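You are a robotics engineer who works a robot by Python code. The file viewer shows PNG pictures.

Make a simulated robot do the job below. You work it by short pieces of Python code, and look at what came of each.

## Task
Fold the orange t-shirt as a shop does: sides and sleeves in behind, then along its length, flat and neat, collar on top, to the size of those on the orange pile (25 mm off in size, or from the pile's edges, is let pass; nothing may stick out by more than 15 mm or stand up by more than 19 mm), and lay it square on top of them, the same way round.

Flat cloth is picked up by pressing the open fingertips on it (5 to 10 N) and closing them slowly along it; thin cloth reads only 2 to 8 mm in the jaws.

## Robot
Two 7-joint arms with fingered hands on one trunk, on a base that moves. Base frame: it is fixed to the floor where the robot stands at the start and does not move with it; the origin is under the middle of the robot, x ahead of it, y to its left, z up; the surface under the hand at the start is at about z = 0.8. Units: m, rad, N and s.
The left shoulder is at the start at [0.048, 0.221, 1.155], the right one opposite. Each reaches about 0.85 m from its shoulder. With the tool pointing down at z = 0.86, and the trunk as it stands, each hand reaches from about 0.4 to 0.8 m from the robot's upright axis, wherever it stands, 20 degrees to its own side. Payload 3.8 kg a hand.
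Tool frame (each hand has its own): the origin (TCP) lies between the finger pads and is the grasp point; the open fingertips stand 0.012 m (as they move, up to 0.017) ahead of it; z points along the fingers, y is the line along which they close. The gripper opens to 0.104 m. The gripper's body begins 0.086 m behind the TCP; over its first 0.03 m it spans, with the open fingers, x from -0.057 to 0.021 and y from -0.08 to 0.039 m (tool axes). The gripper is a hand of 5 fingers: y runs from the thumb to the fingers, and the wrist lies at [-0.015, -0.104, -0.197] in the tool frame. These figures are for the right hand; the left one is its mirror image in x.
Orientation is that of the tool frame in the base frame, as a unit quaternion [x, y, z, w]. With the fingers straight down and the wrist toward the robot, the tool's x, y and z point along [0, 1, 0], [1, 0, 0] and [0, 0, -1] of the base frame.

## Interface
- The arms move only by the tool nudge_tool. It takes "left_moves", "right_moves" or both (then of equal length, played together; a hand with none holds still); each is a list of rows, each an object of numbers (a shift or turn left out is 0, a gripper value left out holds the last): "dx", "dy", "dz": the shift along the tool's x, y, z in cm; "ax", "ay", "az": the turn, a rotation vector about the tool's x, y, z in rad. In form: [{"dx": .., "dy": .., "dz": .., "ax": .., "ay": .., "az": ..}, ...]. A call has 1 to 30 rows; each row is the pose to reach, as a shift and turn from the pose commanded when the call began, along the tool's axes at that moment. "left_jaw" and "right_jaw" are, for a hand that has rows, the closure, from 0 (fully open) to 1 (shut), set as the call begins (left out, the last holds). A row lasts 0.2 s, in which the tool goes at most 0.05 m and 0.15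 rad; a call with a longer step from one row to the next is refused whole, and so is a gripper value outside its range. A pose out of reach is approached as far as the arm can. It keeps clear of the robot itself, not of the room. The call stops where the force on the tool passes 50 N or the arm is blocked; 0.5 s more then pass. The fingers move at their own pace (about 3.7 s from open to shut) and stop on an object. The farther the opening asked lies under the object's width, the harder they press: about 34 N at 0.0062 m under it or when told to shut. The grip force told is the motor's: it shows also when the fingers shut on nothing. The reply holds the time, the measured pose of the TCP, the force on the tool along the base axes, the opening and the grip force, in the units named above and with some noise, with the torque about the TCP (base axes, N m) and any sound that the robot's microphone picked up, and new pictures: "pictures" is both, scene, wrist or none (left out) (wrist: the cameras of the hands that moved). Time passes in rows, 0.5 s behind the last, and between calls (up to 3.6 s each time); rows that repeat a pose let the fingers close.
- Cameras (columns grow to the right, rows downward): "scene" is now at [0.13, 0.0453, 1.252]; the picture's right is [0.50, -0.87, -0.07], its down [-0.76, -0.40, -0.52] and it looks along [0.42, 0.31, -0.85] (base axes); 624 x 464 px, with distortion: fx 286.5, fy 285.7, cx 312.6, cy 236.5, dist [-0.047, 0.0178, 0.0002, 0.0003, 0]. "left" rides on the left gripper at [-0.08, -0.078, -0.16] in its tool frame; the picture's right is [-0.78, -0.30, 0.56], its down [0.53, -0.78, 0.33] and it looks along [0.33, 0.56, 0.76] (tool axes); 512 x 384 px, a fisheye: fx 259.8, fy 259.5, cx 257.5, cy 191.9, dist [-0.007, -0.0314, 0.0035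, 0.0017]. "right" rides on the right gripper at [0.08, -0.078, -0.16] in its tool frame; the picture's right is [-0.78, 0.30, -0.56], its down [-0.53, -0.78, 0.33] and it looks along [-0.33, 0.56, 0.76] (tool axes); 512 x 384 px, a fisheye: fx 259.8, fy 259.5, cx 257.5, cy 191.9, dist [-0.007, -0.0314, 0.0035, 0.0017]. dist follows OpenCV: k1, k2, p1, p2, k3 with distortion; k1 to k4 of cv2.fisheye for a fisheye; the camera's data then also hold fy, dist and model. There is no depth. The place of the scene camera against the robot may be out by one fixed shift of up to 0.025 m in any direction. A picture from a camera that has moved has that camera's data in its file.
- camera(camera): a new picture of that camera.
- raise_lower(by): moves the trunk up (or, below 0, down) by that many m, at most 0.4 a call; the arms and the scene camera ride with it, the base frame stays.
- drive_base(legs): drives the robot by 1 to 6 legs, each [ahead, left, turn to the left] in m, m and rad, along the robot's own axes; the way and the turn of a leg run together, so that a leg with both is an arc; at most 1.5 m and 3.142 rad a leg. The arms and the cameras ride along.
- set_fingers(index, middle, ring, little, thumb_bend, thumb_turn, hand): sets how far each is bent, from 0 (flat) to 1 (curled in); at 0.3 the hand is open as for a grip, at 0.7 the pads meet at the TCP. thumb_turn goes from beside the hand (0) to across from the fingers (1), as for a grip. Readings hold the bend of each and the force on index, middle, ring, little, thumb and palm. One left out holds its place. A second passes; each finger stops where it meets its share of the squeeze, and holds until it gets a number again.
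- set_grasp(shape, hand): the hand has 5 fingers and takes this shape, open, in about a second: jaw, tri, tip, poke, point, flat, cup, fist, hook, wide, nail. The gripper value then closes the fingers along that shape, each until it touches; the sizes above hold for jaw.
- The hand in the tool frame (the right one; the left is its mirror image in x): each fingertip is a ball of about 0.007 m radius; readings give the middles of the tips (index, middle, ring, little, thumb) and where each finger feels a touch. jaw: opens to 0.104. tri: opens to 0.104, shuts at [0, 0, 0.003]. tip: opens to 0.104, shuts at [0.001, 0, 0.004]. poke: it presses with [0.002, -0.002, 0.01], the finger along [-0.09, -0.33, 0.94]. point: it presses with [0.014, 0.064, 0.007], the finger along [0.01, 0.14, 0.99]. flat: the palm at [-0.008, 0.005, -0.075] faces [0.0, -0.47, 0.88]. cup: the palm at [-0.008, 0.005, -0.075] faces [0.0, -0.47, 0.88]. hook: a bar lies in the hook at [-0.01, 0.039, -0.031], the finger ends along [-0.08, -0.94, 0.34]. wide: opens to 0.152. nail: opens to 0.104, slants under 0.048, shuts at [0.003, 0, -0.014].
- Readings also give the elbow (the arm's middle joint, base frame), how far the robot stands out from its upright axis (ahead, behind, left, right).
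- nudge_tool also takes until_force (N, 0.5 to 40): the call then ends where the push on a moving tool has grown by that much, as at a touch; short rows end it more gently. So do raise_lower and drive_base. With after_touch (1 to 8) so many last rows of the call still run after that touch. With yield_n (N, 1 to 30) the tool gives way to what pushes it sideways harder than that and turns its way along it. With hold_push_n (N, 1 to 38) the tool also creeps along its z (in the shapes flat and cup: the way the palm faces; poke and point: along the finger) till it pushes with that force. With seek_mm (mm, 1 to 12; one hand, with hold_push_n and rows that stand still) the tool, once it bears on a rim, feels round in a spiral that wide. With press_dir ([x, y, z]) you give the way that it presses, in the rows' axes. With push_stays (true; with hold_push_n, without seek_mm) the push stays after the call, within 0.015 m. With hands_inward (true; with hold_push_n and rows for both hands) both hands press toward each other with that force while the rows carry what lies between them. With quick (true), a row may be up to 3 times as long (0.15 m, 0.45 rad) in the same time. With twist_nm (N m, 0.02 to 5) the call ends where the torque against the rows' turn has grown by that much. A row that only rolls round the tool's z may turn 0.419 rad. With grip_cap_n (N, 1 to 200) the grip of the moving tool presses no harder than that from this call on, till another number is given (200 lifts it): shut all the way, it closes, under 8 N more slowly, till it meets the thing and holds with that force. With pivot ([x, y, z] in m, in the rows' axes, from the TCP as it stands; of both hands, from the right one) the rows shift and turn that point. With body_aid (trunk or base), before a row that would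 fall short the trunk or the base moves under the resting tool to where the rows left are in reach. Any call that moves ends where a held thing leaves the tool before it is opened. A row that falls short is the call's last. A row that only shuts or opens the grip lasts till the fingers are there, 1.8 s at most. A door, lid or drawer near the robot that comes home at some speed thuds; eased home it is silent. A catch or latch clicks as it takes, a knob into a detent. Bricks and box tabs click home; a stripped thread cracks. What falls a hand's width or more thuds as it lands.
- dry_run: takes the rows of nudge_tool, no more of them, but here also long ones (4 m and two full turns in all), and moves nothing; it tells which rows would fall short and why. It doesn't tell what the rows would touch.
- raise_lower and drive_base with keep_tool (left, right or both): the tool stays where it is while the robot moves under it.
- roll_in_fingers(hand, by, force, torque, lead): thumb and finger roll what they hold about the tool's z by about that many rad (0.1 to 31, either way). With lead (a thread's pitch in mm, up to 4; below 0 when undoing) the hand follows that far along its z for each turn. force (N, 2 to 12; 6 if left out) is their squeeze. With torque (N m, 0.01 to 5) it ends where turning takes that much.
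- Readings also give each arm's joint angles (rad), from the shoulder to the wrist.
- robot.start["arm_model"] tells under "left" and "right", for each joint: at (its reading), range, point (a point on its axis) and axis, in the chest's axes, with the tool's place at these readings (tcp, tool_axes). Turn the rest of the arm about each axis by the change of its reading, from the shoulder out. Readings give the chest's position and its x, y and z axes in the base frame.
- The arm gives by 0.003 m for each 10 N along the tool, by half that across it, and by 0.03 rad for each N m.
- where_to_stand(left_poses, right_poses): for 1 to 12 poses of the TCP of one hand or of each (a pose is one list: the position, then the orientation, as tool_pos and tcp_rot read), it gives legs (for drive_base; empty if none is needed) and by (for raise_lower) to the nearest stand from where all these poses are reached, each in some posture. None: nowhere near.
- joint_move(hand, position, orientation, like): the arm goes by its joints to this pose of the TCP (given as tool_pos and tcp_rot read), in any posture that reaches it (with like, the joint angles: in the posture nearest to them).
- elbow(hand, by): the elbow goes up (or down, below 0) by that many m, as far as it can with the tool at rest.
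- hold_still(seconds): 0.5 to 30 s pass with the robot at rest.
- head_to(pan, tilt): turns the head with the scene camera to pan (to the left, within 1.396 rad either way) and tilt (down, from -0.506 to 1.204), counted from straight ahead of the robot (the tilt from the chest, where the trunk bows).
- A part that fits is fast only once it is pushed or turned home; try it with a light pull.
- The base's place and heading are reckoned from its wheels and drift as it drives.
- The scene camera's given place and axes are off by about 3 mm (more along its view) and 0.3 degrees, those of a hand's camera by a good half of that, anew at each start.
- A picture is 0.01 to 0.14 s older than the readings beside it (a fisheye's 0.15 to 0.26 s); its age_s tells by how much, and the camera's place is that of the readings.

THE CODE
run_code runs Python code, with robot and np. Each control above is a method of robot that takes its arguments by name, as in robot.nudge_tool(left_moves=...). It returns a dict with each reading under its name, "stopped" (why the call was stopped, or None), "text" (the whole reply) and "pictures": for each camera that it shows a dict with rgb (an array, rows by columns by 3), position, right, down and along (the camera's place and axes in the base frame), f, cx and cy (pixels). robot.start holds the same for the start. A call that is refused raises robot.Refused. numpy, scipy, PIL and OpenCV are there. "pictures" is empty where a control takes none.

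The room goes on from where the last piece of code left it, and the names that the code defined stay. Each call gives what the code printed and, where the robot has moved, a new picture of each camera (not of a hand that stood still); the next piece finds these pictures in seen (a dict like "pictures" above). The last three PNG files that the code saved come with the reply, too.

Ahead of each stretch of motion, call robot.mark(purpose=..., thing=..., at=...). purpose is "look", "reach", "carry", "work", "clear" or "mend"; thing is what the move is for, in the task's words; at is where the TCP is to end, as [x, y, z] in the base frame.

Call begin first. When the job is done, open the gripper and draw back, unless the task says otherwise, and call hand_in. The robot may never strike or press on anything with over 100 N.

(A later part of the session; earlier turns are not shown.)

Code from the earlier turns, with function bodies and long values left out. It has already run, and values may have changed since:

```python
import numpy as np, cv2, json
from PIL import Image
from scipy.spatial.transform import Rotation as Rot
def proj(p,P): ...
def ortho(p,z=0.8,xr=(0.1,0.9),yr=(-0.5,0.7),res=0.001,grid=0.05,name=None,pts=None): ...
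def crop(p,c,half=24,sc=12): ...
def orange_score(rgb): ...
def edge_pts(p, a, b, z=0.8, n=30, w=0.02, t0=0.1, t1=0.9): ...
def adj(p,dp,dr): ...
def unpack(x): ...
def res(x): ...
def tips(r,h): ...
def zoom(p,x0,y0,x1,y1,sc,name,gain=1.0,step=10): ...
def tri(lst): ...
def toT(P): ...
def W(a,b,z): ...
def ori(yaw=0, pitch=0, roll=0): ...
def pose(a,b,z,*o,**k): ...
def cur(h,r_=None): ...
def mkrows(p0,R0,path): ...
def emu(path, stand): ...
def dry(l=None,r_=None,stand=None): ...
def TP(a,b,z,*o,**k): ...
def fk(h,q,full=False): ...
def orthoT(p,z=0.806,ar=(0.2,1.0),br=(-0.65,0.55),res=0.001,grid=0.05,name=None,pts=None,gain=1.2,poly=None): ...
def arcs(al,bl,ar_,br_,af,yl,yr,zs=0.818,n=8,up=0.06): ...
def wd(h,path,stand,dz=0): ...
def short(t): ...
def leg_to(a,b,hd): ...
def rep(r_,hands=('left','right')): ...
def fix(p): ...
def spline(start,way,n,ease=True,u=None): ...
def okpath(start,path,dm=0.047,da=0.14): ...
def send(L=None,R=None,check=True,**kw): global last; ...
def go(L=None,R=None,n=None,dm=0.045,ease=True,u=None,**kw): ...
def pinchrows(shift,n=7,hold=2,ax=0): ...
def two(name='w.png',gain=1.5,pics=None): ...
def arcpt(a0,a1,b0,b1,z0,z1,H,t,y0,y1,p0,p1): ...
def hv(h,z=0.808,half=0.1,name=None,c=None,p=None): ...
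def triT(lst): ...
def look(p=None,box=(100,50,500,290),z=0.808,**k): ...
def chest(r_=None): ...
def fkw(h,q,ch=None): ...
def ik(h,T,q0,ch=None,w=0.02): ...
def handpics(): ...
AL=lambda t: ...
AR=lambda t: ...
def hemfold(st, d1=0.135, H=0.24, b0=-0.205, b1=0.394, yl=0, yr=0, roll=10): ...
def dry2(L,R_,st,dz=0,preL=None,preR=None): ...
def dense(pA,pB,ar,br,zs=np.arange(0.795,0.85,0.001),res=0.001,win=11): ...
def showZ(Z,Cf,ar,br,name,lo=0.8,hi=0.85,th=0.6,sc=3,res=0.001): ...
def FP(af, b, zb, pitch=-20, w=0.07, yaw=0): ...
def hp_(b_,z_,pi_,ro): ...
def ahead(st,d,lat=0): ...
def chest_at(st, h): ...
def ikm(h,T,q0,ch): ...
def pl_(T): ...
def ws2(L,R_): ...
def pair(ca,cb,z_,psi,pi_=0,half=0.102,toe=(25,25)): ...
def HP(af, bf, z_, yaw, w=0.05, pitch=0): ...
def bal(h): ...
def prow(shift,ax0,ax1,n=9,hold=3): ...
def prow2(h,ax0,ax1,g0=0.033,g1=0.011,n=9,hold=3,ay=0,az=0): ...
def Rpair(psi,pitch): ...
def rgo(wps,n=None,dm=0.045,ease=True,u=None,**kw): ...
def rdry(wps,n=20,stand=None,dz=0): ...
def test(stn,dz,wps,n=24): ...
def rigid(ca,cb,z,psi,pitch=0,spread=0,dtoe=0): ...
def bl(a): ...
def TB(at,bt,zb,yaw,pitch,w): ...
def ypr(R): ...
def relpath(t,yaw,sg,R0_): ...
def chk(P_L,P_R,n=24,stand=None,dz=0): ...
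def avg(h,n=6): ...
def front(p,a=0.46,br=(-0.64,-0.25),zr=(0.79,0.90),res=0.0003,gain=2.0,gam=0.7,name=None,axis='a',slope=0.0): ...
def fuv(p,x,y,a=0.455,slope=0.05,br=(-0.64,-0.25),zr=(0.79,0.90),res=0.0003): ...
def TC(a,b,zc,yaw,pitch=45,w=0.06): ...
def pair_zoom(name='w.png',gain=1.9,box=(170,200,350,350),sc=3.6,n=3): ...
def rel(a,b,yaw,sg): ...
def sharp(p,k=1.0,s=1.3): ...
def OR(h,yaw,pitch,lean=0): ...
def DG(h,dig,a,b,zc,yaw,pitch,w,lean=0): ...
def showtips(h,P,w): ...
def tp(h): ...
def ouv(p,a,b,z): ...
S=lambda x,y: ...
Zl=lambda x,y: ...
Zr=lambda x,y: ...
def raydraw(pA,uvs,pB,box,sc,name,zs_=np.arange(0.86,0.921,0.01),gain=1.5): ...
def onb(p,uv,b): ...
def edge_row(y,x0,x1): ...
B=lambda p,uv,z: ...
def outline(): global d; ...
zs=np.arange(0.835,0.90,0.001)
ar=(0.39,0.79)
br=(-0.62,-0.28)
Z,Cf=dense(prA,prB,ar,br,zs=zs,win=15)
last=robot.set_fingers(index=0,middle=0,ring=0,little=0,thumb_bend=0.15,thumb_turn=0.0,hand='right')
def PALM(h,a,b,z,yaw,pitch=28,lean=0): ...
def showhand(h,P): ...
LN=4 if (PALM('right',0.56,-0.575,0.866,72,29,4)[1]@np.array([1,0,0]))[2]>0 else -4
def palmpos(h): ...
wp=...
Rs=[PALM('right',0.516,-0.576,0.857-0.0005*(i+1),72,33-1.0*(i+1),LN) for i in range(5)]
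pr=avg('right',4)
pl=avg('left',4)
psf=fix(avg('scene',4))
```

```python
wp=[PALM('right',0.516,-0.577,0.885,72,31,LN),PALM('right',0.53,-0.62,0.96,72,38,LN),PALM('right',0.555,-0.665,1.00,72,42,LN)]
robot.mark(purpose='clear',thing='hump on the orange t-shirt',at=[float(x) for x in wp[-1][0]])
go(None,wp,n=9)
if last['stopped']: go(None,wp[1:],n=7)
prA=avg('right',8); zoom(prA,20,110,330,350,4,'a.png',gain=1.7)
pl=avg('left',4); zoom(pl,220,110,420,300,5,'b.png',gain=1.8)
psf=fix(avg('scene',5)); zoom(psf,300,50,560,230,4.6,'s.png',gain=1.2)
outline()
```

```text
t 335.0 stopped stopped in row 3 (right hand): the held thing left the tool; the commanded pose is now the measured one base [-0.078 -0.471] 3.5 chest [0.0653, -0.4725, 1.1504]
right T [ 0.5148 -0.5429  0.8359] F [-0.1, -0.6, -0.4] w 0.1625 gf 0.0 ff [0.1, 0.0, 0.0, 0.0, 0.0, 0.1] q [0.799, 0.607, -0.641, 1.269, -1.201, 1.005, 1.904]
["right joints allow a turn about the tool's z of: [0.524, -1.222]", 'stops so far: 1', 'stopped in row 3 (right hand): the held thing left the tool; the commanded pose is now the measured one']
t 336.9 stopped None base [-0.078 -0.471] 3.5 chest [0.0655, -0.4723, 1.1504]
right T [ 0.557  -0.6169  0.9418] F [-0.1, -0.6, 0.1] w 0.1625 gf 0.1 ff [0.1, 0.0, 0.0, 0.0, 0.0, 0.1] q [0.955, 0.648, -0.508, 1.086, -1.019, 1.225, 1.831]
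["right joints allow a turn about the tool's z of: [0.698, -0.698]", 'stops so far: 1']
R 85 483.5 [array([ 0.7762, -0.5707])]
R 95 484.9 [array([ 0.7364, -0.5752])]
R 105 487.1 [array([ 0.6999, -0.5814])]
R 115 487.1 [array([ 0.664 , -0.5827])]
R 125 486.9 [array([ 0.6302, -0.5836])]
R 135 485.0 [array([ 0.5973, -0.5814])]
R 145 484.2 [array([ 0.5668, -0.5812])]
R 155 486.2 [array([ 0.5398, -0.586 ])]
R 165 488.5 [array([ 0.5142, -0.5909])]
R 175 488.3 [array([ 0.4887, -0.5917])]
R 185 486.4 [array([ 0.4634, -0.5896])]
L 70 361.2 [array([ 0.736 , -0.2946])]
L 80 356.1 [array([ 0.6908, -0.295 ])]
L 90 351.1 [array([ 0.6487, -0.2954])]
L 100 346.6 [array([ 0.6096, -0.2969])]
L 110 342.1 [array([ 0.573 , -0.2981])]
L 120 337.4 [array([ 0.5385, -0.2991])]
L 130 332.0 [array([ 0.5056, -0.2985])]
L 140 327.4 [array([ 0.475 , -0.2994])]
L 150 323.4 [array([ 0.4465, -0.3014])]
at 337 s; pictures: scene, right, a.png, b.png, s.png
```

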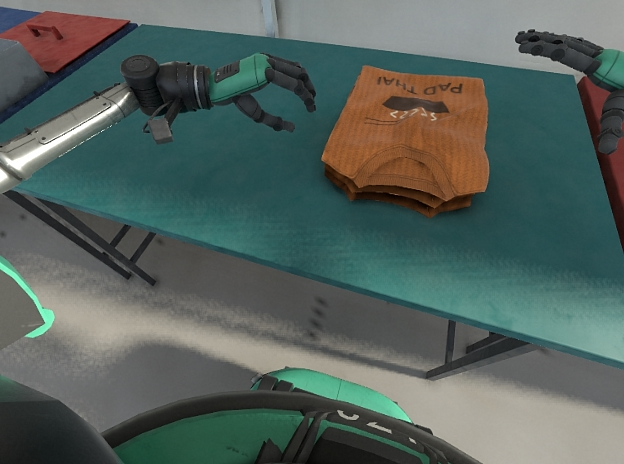

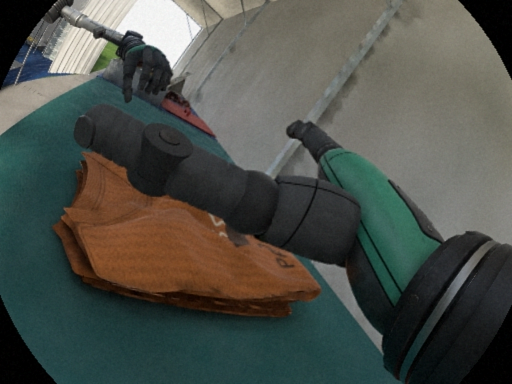

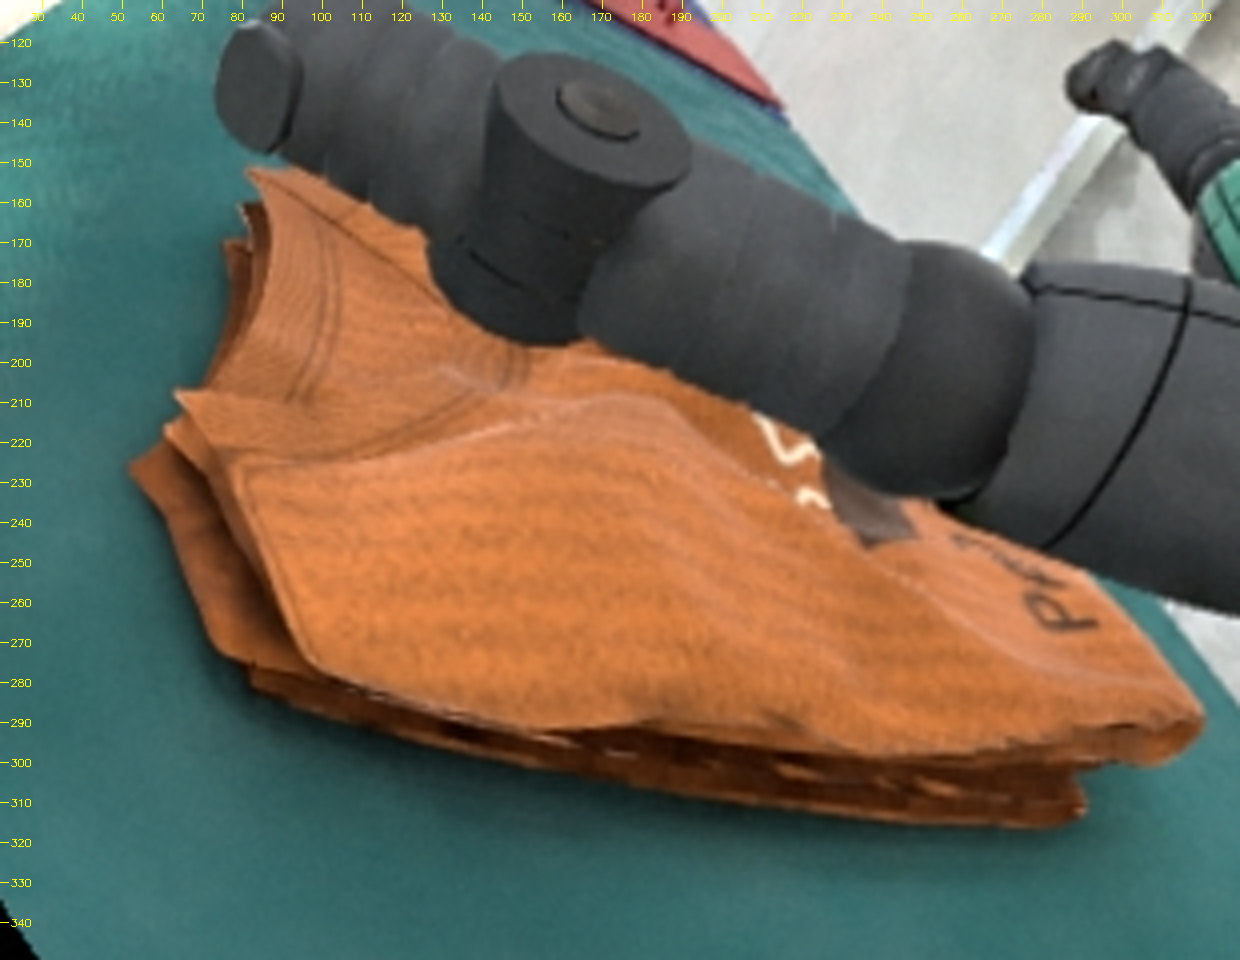

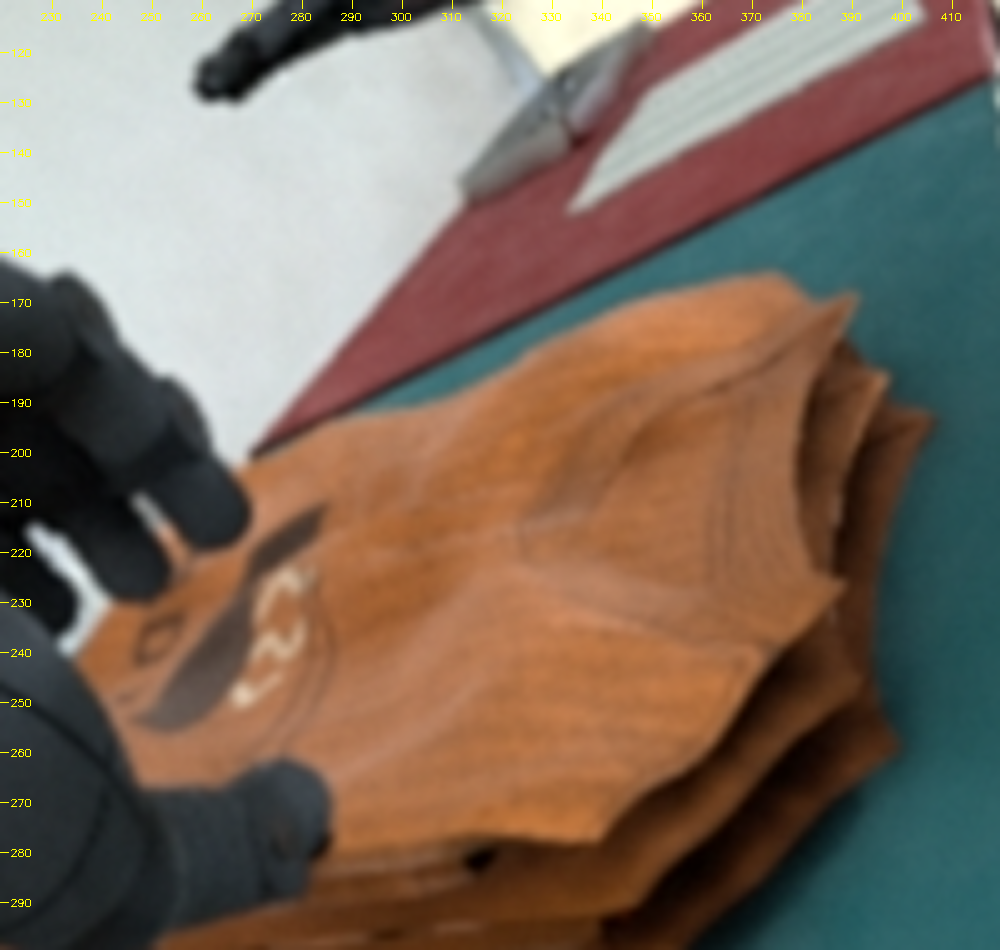

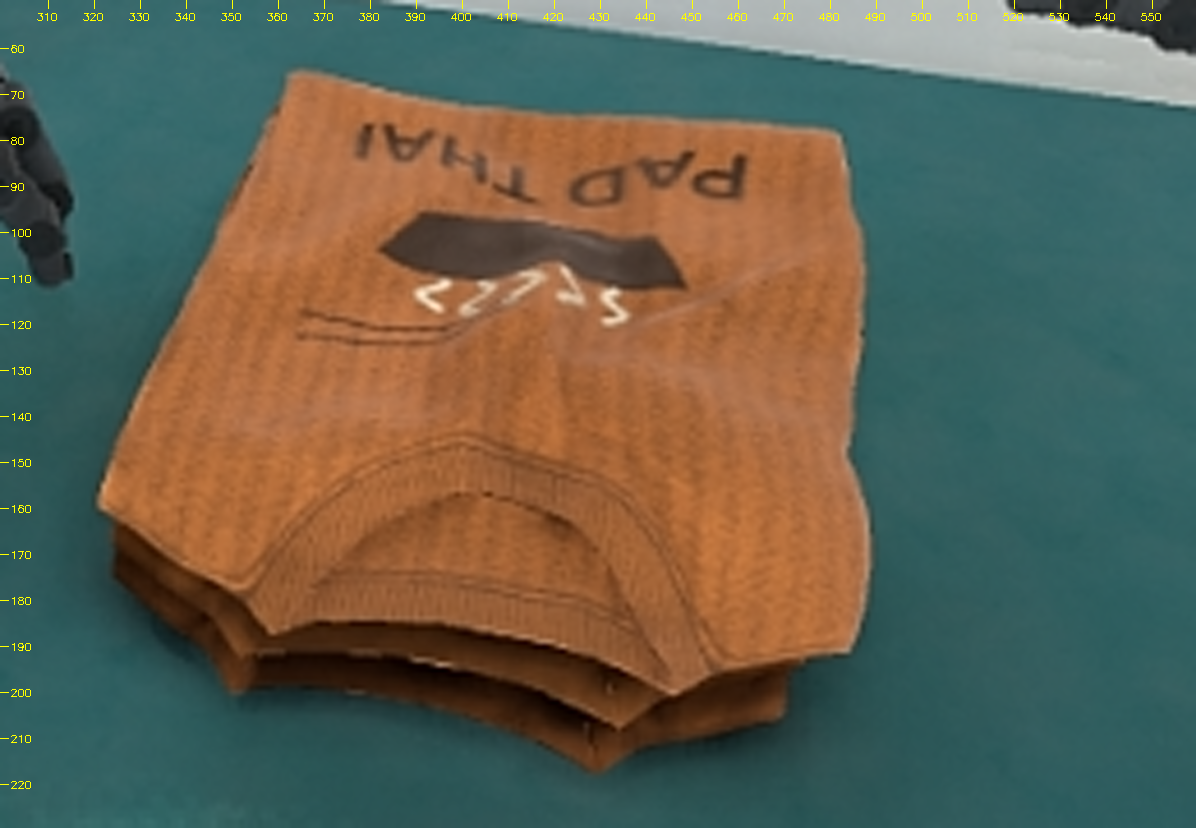

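```python
def avg(h,n=6):
    P=[robot.camera(camera=h)['pictures'][h] for _ in range(n)]
    p=dict(P[-1]); p['rgb']=np.mean([q['rgb'].astype(np.float32) for q in P],0)
    for k in ('position','right','down','along'):
        v=np.mean([np.array(q[k]) for q in P],0); p[k]=v if k=='position' else v/np.linalg.norm(v)
    if h=='right': print('pose scatter',np.std([q['position'] for q in P],0).round(4),np.std([q['along'] for q in P],0).round(4))
    return p
robot.mark(purpose='look',thing='orange t-shirt',at=[float(x) for x in W(0.52,-0.57,1.0)])
last=robot.set_grasp(shape='jaw',hand='right')
prA=avg('right',10)
zoom(prA,20,110,330,350,4,'a.png',gain=1.7)
pl=avg('left',8); psf=fix(avg('scene',8))
zoom(psf,370,90,470,170,12,'s.png',gain=1.3)
zoom(pl,240,190,340,270,12,'b.png',gain=1.9)
```

```text
pose scatter [0. 0. 0.] [0. 0. 0.]
at 338 s; pictures: scene, right, a.png, s.png, b.png
```

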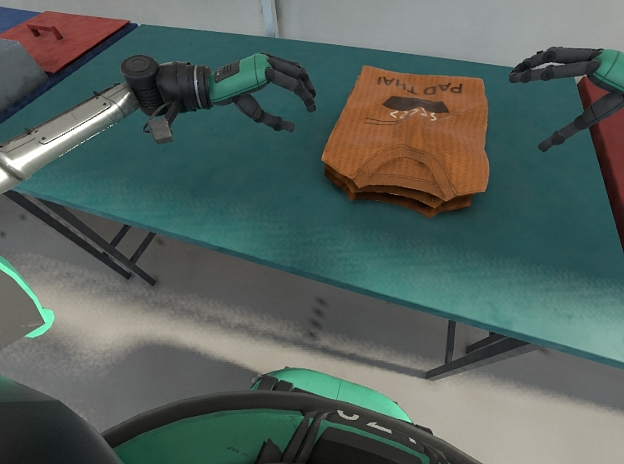

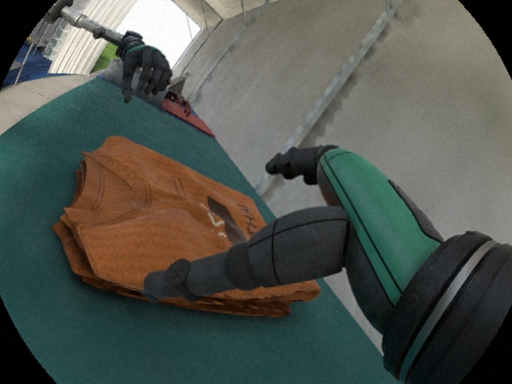

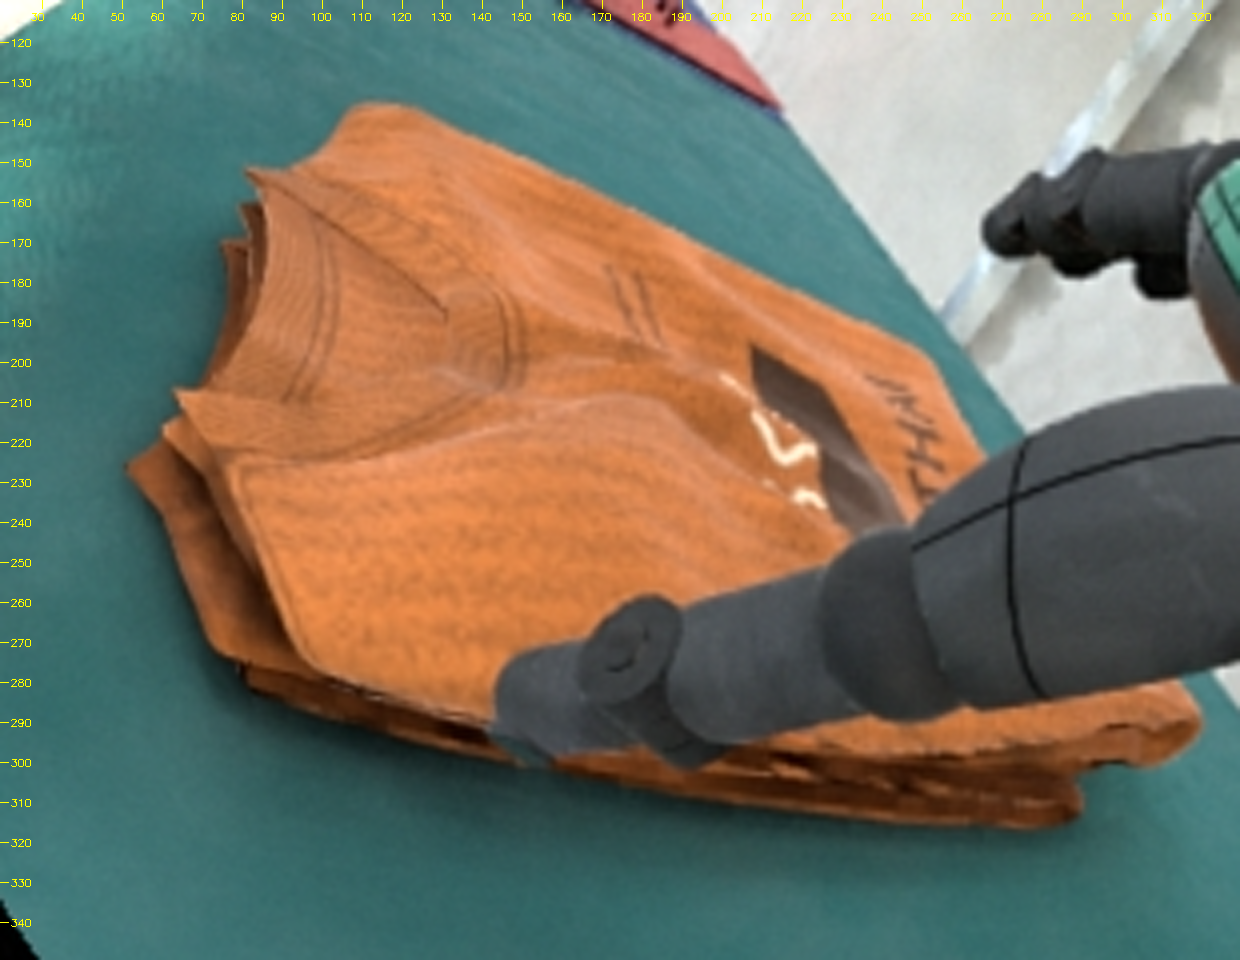

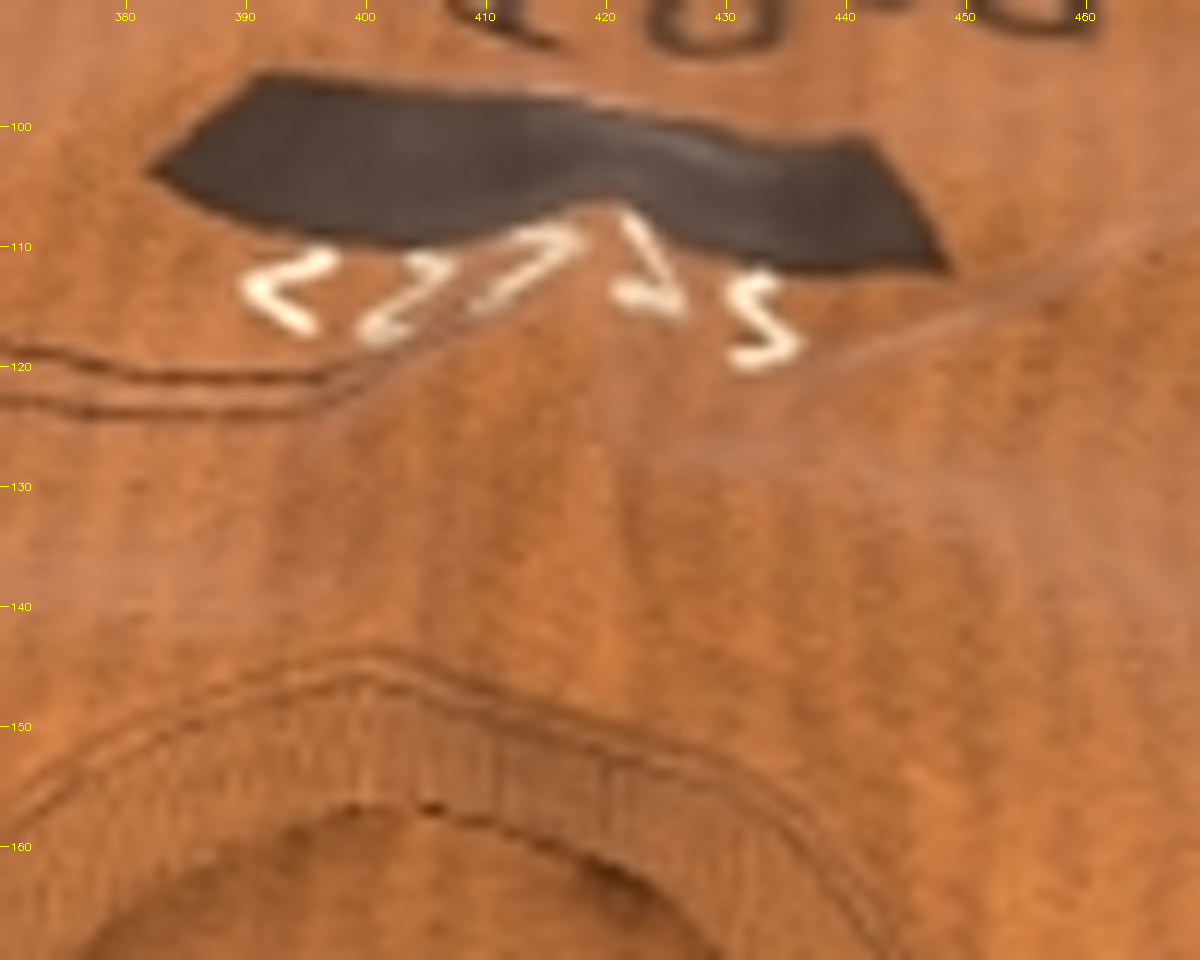

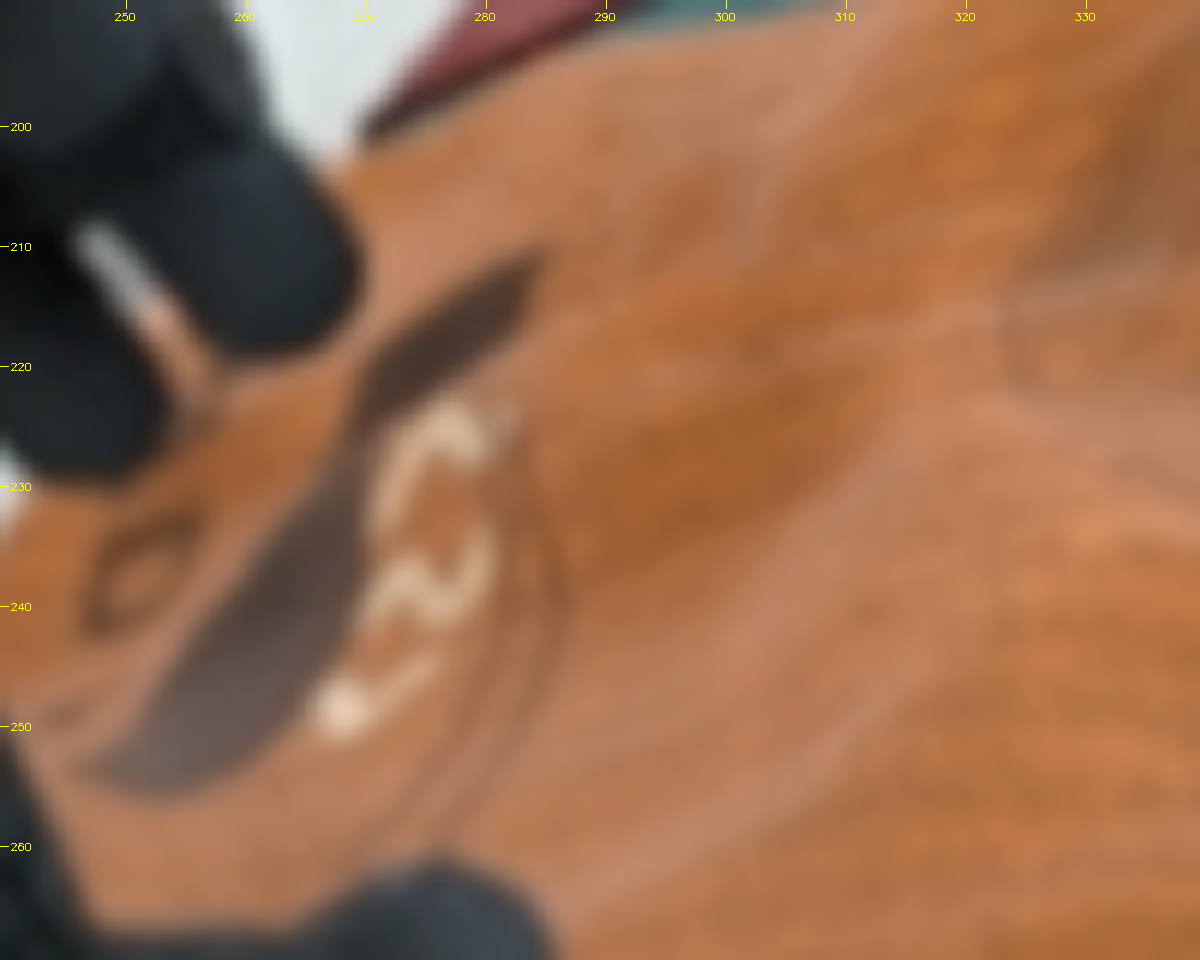

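```python
camR=dict(pos=np.array([0.08,-0.078,-0.16]),r=np.array([-0.78,0.30,-0.56]),d=np.array([-0.53,-0.78,0.33]),al=np.array([-0.33,0.56,0.76]))
G=np.array([W(a_,b_,0.865) for a_ in np.linspace(0.42,0.77,8) for b_ in np.linspace(-0.30,-0.59,8)])
def vis(P):
    C=P[0]+P[1]@camR['pos']; V=(G-C)@P[1]
    x,y,z=V@camR['r'],V@camR['d'],V@camR['al']; rr=np.hypot(x,y); th=np.arctan2(rr,z); td=th*(1-0.007*th**2-0.0314*th**4)
    u=257.5+260*td*x/rr; v=192+260*td*y/rr
    ok=(u>5)&(u<507)&(v>5)&(v<379)&(np.hypot(u-257,v-192)<280)
    hand=((u>245)&(v>140)&(v<225))|((u>225)&(v>215)&(v<310))|((u>340)&(v>140))
    return (ok&~hand).mean()
res=[]
for ca in (0.42,0.47,0.52):
  for cz in (1.10,1.14,1.18):
    for yw in range(-30,61,15):
      for pt in (-15,0,15,30,45):
        R=ori(yw,pt); P=(W(ca,-0.515,cz)-R@camR['pos'],R); res.append((round(vis(P),2),ca,cz,yw,pt,np.r_[toT(P[0]),P[0][2]].round(3)))
res.sort(key=lambda r:(-r[0],r[2],-r[1]))
for r in res[:25]: print(r)
```

```text
(np.float64(0.97), 0.47, 1.18, 0, -15, array([ 0.504, -0.595,  1.005]))
(np.float64(0.95), 0.42, 1.14, 0, 0, array([ 0.498, -0.595,  0.98 ]))
(np.float64(0.95), 0.52, 1.18, 0, -15, array([ 0.554, -0.595,  1.005]))
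(np.float64(0.95), 0.47, 1.18, -15, -15, array([ 0.482, -0.601,  1.005]))
(np.float64(0.95), 0.42, 1.18, 0, 0, array([ 0.498, -0.595,  1.02 ]))
(np.float64(0.94), 0.52, 1.18, -15, -15, array([ 0.532, -0.601,  1.005]))
(np.float64(0.94), 0.47, 1.18, -30, -15, array([ 0.459, -0.601,  1.005]))
(np.float64(0.94), 0.47, 1.18, 15, -15, array([ 0.523, -0.583,  1.005]))
(np.float64(0.94), 0.42, 1.18, 0, -15, array([ 0.454, -0.595,  1.005]))
(np.float64(0.92), 0.52, 1.18, -30, -15, array([ 0.509, -0.601,  1.005]))
(np.float64(0.92), 0.42, 1.18, -15, 0, array([ 0.475, -0.612,  1.02 ]))
(np.float64(0.92), 0.42, 1.18, 15, -15, array([ 0.473, -0.583,  1.005]))
(np.float64(0.91), 0.47, 1.14, 0, 0, array([ 0.548, -0.595,  0.98 ]))
(np.float64(0.91), 0.47, 1.14, 15, -15, array([ 0.523, -0.583,  0.965]))
(np.float64(0.91), 0.52, 1.18, 15, -15, array([ 0.573, -0.583,  1.005]))
(np.float64(0.91), 0.47, 1.18, 0, 0, array([ 0.548, -0.595,  1.02 ]))
(np.float64(0.91), 0.47, 1.18, 15, 0, array([ 0.566, -0.572,  1.02 ]))
(np.float64(0.91), 0.42, 1.18, -15, -15, array([ 0.432, -0.601,  1.005]))
(np.float64(0.91), 0.42, 1.18, 0, 15, array([ 0.537, -0.595,  1.046]))
(np.float64(0.91), 0.42, 1.18, 15, 0, array([ 0.516, -0.572,  1.02 ]))
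(np.float64(0.89), 0.42, 1.1, 0, 0, array([ 0.498, -0.595,  0.94 ]))
(np.float64(0.89), 0.52, 1.14, -15, -15, array([ 0.532, -0.601,  0.965]))
(np.float64(0.89), 0.52, 1.14, 15, -15, array([ 0.573, -0.583,  0.965]))
(np.float64(0.89), 0.42, 1.18, 15, 15, array([ 0.553, -0.562,  1.046]))
(np.float64(0.88), 0.52, 1.14, 30, -15, array([ 0.589, -0.567,  0.965]))
at 338 s; pictures: none, as the robot has not moved
```

```python
PL=TP(0.52,-0.297,0.975,-8,3); PR=TP(0.52,-0.595,0.975,8,3)
robot.mark(purpose='look',thing='orange t-shirt',at=[float(x) for x in PR[0]])
r_=go([PL],[PR],left_jaw=0.57,right_jaw=0.57)
def hmap(name='a.png',win=13,lo=0.84,hi=0.89):
    global pl,pr,Z,Cf
    pl=avg('left',10); pr=avg('right',10)
    Z,Cf=dense(pl,pr,ar,br,zs=zs,win=win); showZ(Z,Cf,ar,br,name,lo=lo,hi=hi,th=0.4,sc=3)
zs=np.arange(0.83,0.90,0.001); ar=(0.39,0.80); br=(-0.62,-0.27)
if r_ is not None:
    hmap()
    a1=orthoT(pl,z=0.862,ar=(0.36,0.82),br=(-0.63,-0.26),res=0.0006,grid=0.02,gain=1.6); a2=orthoT(pr,z=0.862,ar=(0.36,0.82),br=(-0.63,-0.26),res=0.0006,grid=0.02,gain=1.6)
    Image.fromarray(np.hstack([a1,a2]).astype(np.uint8)).save('b.png')
```

```text
NOT MOVED: right hand would fall short: row 10, 11, 12 (row 10: joint 5, 7 at its end (1 is at the shoulder); short by 0.004 m and 0.087 rad; another posture of the arm reaches the last pose; with body_aid the robot looks for a place from which the rows are in reach)
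left fingertips at the last pose, as now bent (base frame): [[0.605, -0.149, 0.973], [0.603, -0.132, 0.973], [0.6, -0.115, 0.977], [0.601, -0.1, 0.989], [0.556, -0.149, 0.971]]
right fingertips at the last pose, as now bent (base frame): [[0.714, -0.404, 0.977], [0.721, -0.419, 0.975], [0.727, -0.435, 0.978], [0.731, -0.452, 0.999], [0.602, -0.452, 0.971]]
at 338 s; pictures: scene
```

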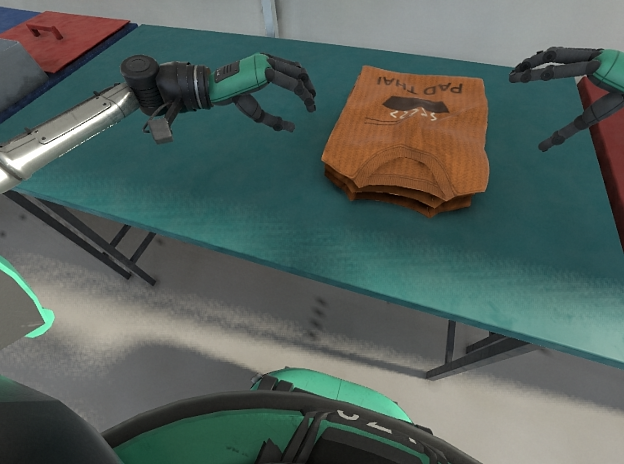

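```python
best=None
for yw,pt,ca,cz in [(15,5,0.44,1.135),(20,5,0.44,1.135),(25,3,0.44,1.135),(15,12,0.42,1.14),(25,10,0.42,1.14),(30,5,0.44,1.14),(35,0,0.45,1.14)]:
    R=ori(yw,pt); PR=(W(ca,-0.515,cz)-R@camR['pos'],R)
    Rl=ori(-yw,pt); PL=(W(ca,-0.377,cz)-Rl@(camR['pos']*[-1,1,1]),Rl)
    t=robot.dry_run(left_moves=mkrows(*cur('left'),spline(cur('left'),[PL],13,True,None)),right_moves=mkrows(*cur('right'),spline(cur('right'),[PR],13,True,None)))['text']
    ok='every row is in reach' in t; print(yw,pt,vis(PR),ok,t[:90])
    if ok and best is None: best=(PL,PR)
if best:
    r_=go([best[0]],[best[1]],left_jaw=0.57,right_jaw=0.57)
    if r_ is not None:
        hmap()
        a1=orthoT(pl,z=0.862,ar=(0.36,0.82),br=(-0.63,-0.26),res=0.0006,grid=0.02,gain=1.6); a2=orthoT(pr,z=0.862,ar=(0.36,0.82),br=(-0.63,-0.26),res=0.0006,grid=0.02,gain=1.6)
        Image.fromarray(np.hstack([a1,a2]).astype(np.uint8)).save('b.png')
```

```text
15 5 0.859375 False right hand would fall short: row 12, 13 (row 12: joint 5, 7 at its end (1 is at the should
20 5 0.859375 False right hand would fall short: row 13 (row 13: joint 5, 7 at its end (1 is at the shoulder);
25 3 0.8125 True every row is in reach
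left fingertips at the last pose, as now bent (base frame): [[0.646,
15 12 0.84375 False right hand would fall short: row 12, 13 (row 12: joint 5, 7 at its end (1 is at the should
25 10 0.8125 True every row is in reach
left fingertips at the last pose, as now bent (base frame): [[0.645,
30 5 0.8125 True every row is in reach
left fingertips at the last pose, as now bent (base frame): [[0.656,
35 0 0.78125 True every row is in reach
left fingertips at the last pose, as now bent (base frame): [[0.655,
t 340.6 stopped None base [-0.078 -0.471] 3.5 chest [0.0649, -0.4726, 1.151]
left T [ 0.5517 -0.3404  0.9797] F [0.1, 0.5, -0.6] w 0.0437 gf 0.1 ff [0.1, 0.0, 0.0, 0.0, 0.1, 0.0] q [1.497, 0.639, -1.194, 1.497, 1.162, -1.138, 0.328]
right T [ 0.5526 -0.553   0.9787] F [-0.1, -0.4, -0.2] w 0.0439 gf 0.1 ff [0.1, 0.0, 0.0, 0.0, 0.0, 0.1] q [0.913, 0.014, -0.138, 1.609, -2.864, 1.674, 3.009]
["left joints allow a turn about the tool's z of: [1.222, -2.094]", "right joints allow a turn about the tool's z of: [0.0, -1.571]", 'stops so far: 1']
pose scatter [0. 0. 0.] [0. 0. 0.]
at 341 s; pictures: scene, right, left, a.png, b.png
```

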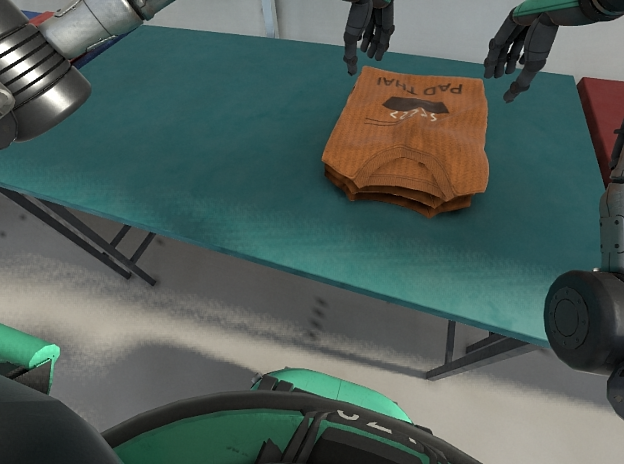

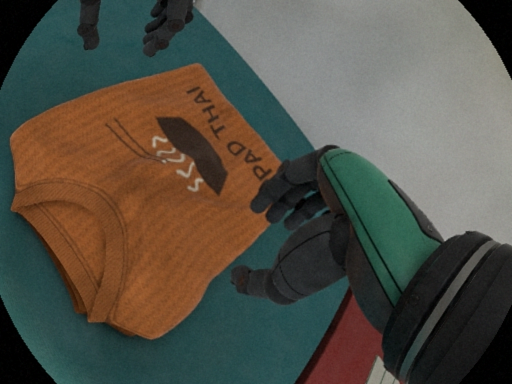

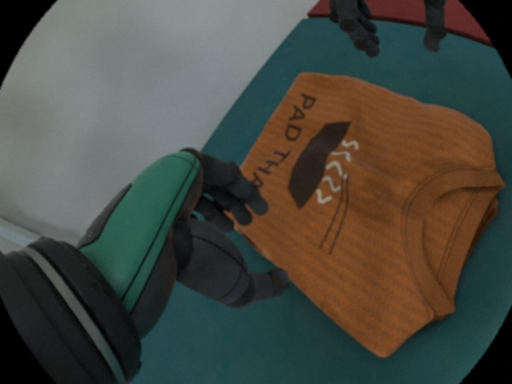

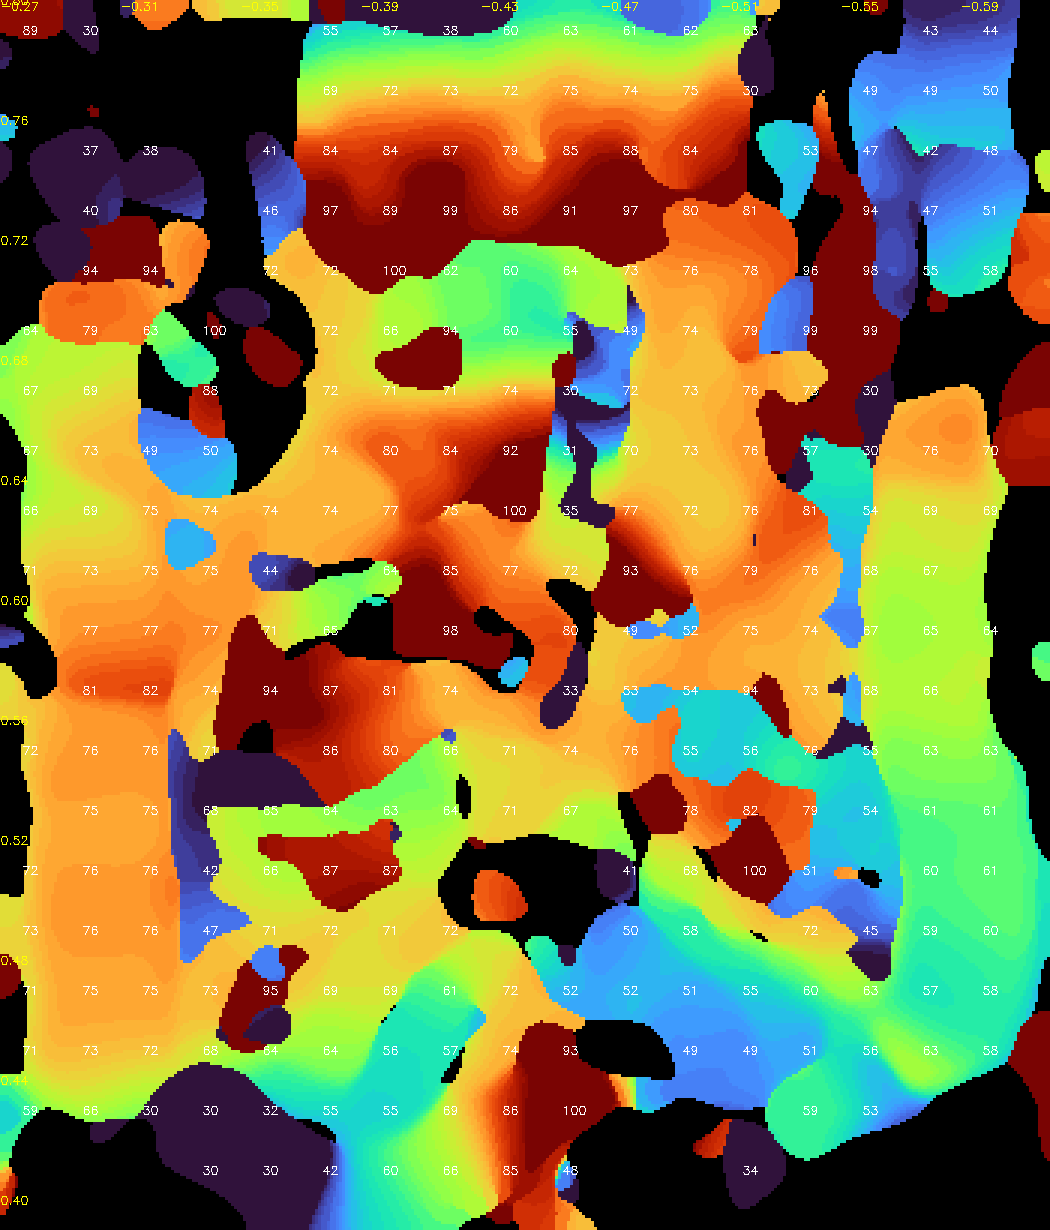

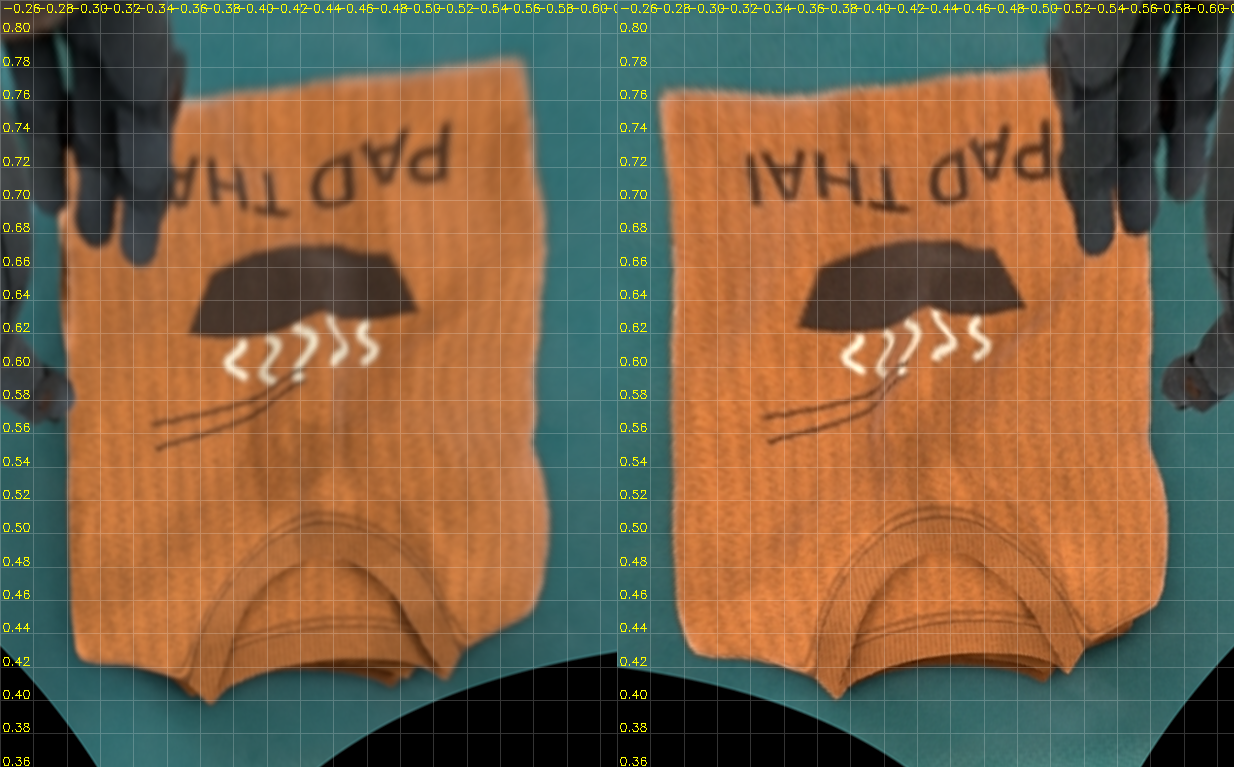

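```python
ea=W(1,0,0)-W(0,0,0); eb=W(0,1,0)-W(0,0,0)
def tweak(p,da=0,rz=0,rb=0):
    q=dict(p); Rm=Rot.from_rotvec(np.array([0,0,1.0])*rz+eb*rb).as_matrix()
    q['position']=np.array(p['position'])+ea*da
    for k in ('right','down','along'): q[k]=Rm@np.array(p[k])
    return q
def band(p,z,ar,br,res=0.001):
    im=orthoT(p,z=z,ar=ar,br=br,res=res,grid=0,gain=1).astype(np.float32)
    g=np.log(im[...,0]+5); g=cv2.GaussianBlur(g,(0,0),1.0)-cv2.GaussianBlur(g,(0,0),4)
    return g/np.sqrt(cv2.GaussianBlur(g*g,(0,0),4)+2e-5)
def vol(pA,pB,ar,br,zs,win=6,cache=None):
    return np.array([cv2.GaussianBlur((cache[i] if cache else band(pA,z,ar,br))*band(pB,z,ar,br),(0,0),win) for i,z in enumerate(zs)])
def fitpair(pA,pB):
    a_,b_=(0.45,0.70),(-0.56,-0.32); z_=np.arange(0.85,0.895,0.003); ch=[band(pA,z,a_,b_) for z in z_]
    from scipy.optimize import minimize
    f=lambda x:-vol(pA,tweak(pB,x[0]*0.001,x[1]*0.003,x[2]*0.003),a_,b_,z_,cache=ch).max(0).mean()
    x0=min([[d_,0,0] for d_ in (-5,-4,-3,-2,-1,0,1,2,3)],key=f)
    r=minimize(f,x0,method='Nelder-Mead',options=dict(maxfev=60,initial_simplex=np.array([x0,np.add(x0,[0.7,0,0]),np.add(x0,[0,1,0]),np.add(x0,[0,0,1])])))
    print('fit',r.x.round(2),round(r.fun,3)); return tweak(pB,r.x[0]*0.001,r.x[1]*0.003,r.x[2]*0.003)
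def sgm(C,lam=0.012):
    # smooth the cost along four directions
    cost=-C; n=C.shape[0]; pen=lam*np.minimum(np.abs(np.arange(n)[:,None]-np.arange(n)[None,:])**1.5,60); S=np.zeros_like(cost)
    for ax in (1,2):
        c=np.moveaxis(cost,ax,0)
        for rev in (False,True):
            cc=c[::-1] if rev else c; L=np.empty_like(cc); L[0]=cc[0]
            for i in range(1,len(cc)):
                m=(L[i-1][None,:,:]+pen[:,:,None]*40).min(1); L[i]=cc[i]+m-m.min(0)
            S+=np.moveaxis(L[::-1] if rev else L,0,ax)
    return S.argmin(0)
def hmap2(name='a.png'):
    global Z,Cf,pr2
    pr2=fitpair(pl,pr)
    V=vol(pl,pr2,ar,br,zs,win=4); I=sgm(V); Z=zs[I]; Cf=cv2.GaussianBlur(np.take_along_axis(V,I[None],0)[0],(0,0),3)
    showZ(Z,Cf,ar,br,name,lo=0.845,hi=0.895,th=0.2,sc=3)
zs=np.arange(0.84,0.905,0.001)
hmap2()
```

```text
fit [-3.39  2.59 -0.88] -0.68
at 341 s; pictures: a.png
```

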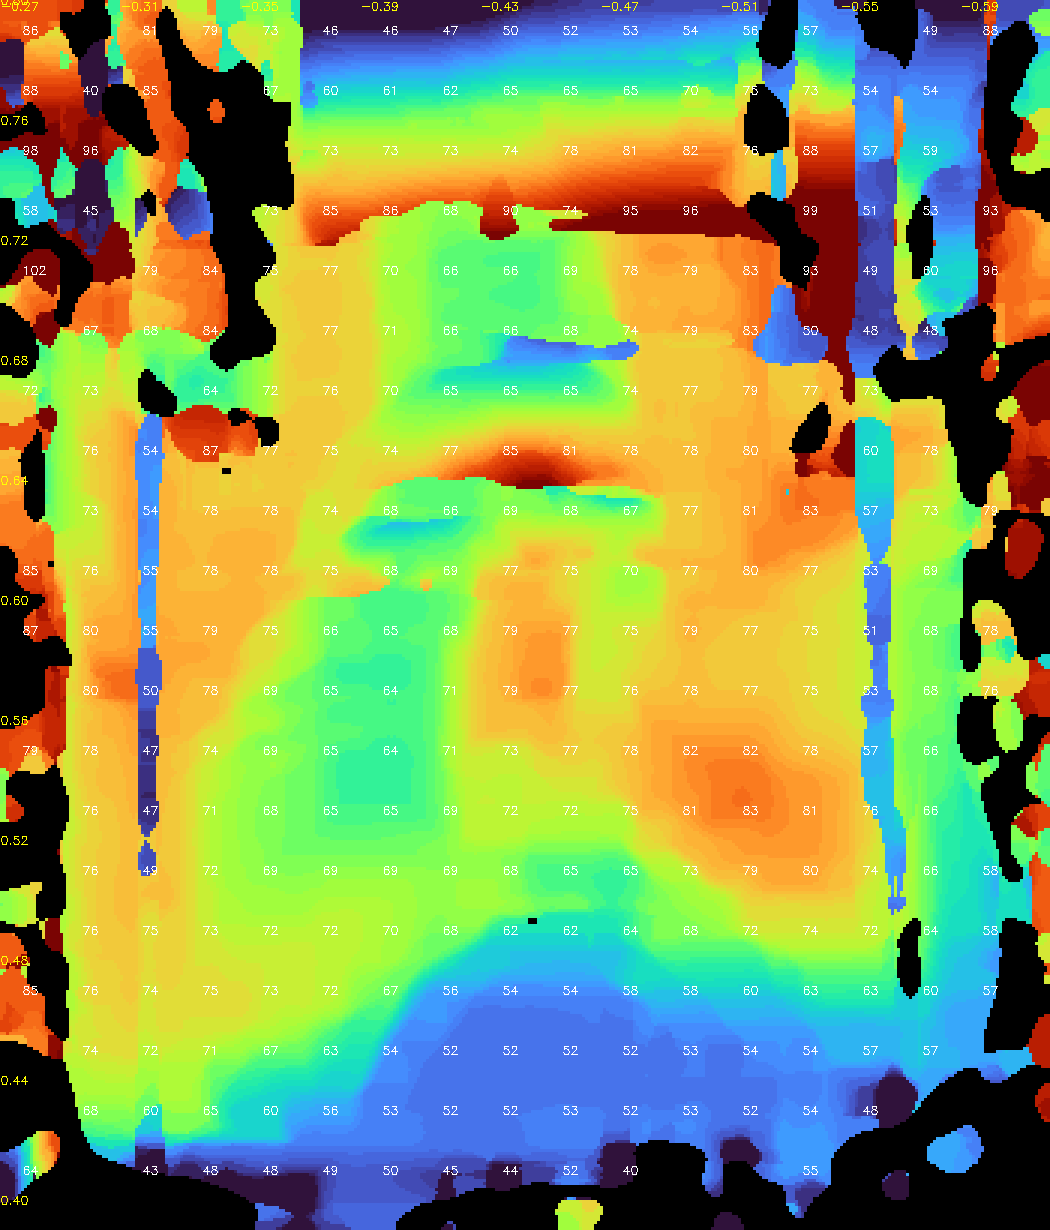

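```python
w=last['right_gripper_width']
hov=DG('right','m',0.488,-0.570,0.895,82,0,w); dn=DG('right','m',0.488,-0.569,0.8535,85,0,w)
showtips('right',dn,w)
robot.mark(purpose='reach',thing='right shoulder of the orange t-shirt',at=[float(x) for x in dn[0]])
a={'right_moves':mkrows(*cur('right'),spline(cur('right'),[hov,dn],14,True,None))}
t=robot.dry_run(**a)['text']; print(t[:200])
if 'every row is in reach' in t:
    go(None,[hov,dn],n=15)
    tp('right')
    pr=avg('right',4); zoom(pr,120,120,360,330,4,'a.png',gain=1.7)
    pl=avg('left',4); zoom(pl,330,60,510,240,5,'b.png',gain=1.8)
```

```text
i [ 0.4711 -0.5675  0.8535]  m [ 0.488  -0.569   0.8535]  r [ 0.5049 -0.5705  0.8575]  t [ 0.4719 -0.6267  0.8545]  wrist [ 0.4804 -0.7023  1.0545]  cam [ 0.388  -0.6681  1.0175]
every row is in reach
right fingertips at the last pose, as now bent (base frame): [[0.604, -0.418, 0.855], [0.621, -0.415, 0.855], [0.637, -0.411, 0.859], [0.652, -0.407, 0.871], [0.62, -0.475, 0.856
t 344.2 stopped None base [-0.078 -0.471] 3.5 chest [0.0655, -0.4724, 1.1502]
right T [ 0.4726 -0.5945  0.8588] F [0.5, -0.7, 0.2] w 0.0439 gf 0.1 ff [0.1, 0.0, 0.0, 0.0, 0.1, 0.0] q [0.773, 0.367, -0.264, 1.491, -2.049, 1.703, 2.149]
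["right joints allow a turn about the tool's z of: [1.047, -5.411]", 'stops so far: 1']
right index [ 0.4694 -0.5651  0.8545] mid [ 0.4861 -0.5667  0.8546] thumb [ 0.4695 -0.6245  0.8557]
pose scatter [0. 0. 0.] [0. 0. 0.]
at 344 s; pictures: scene, right, a.png, b.png
```

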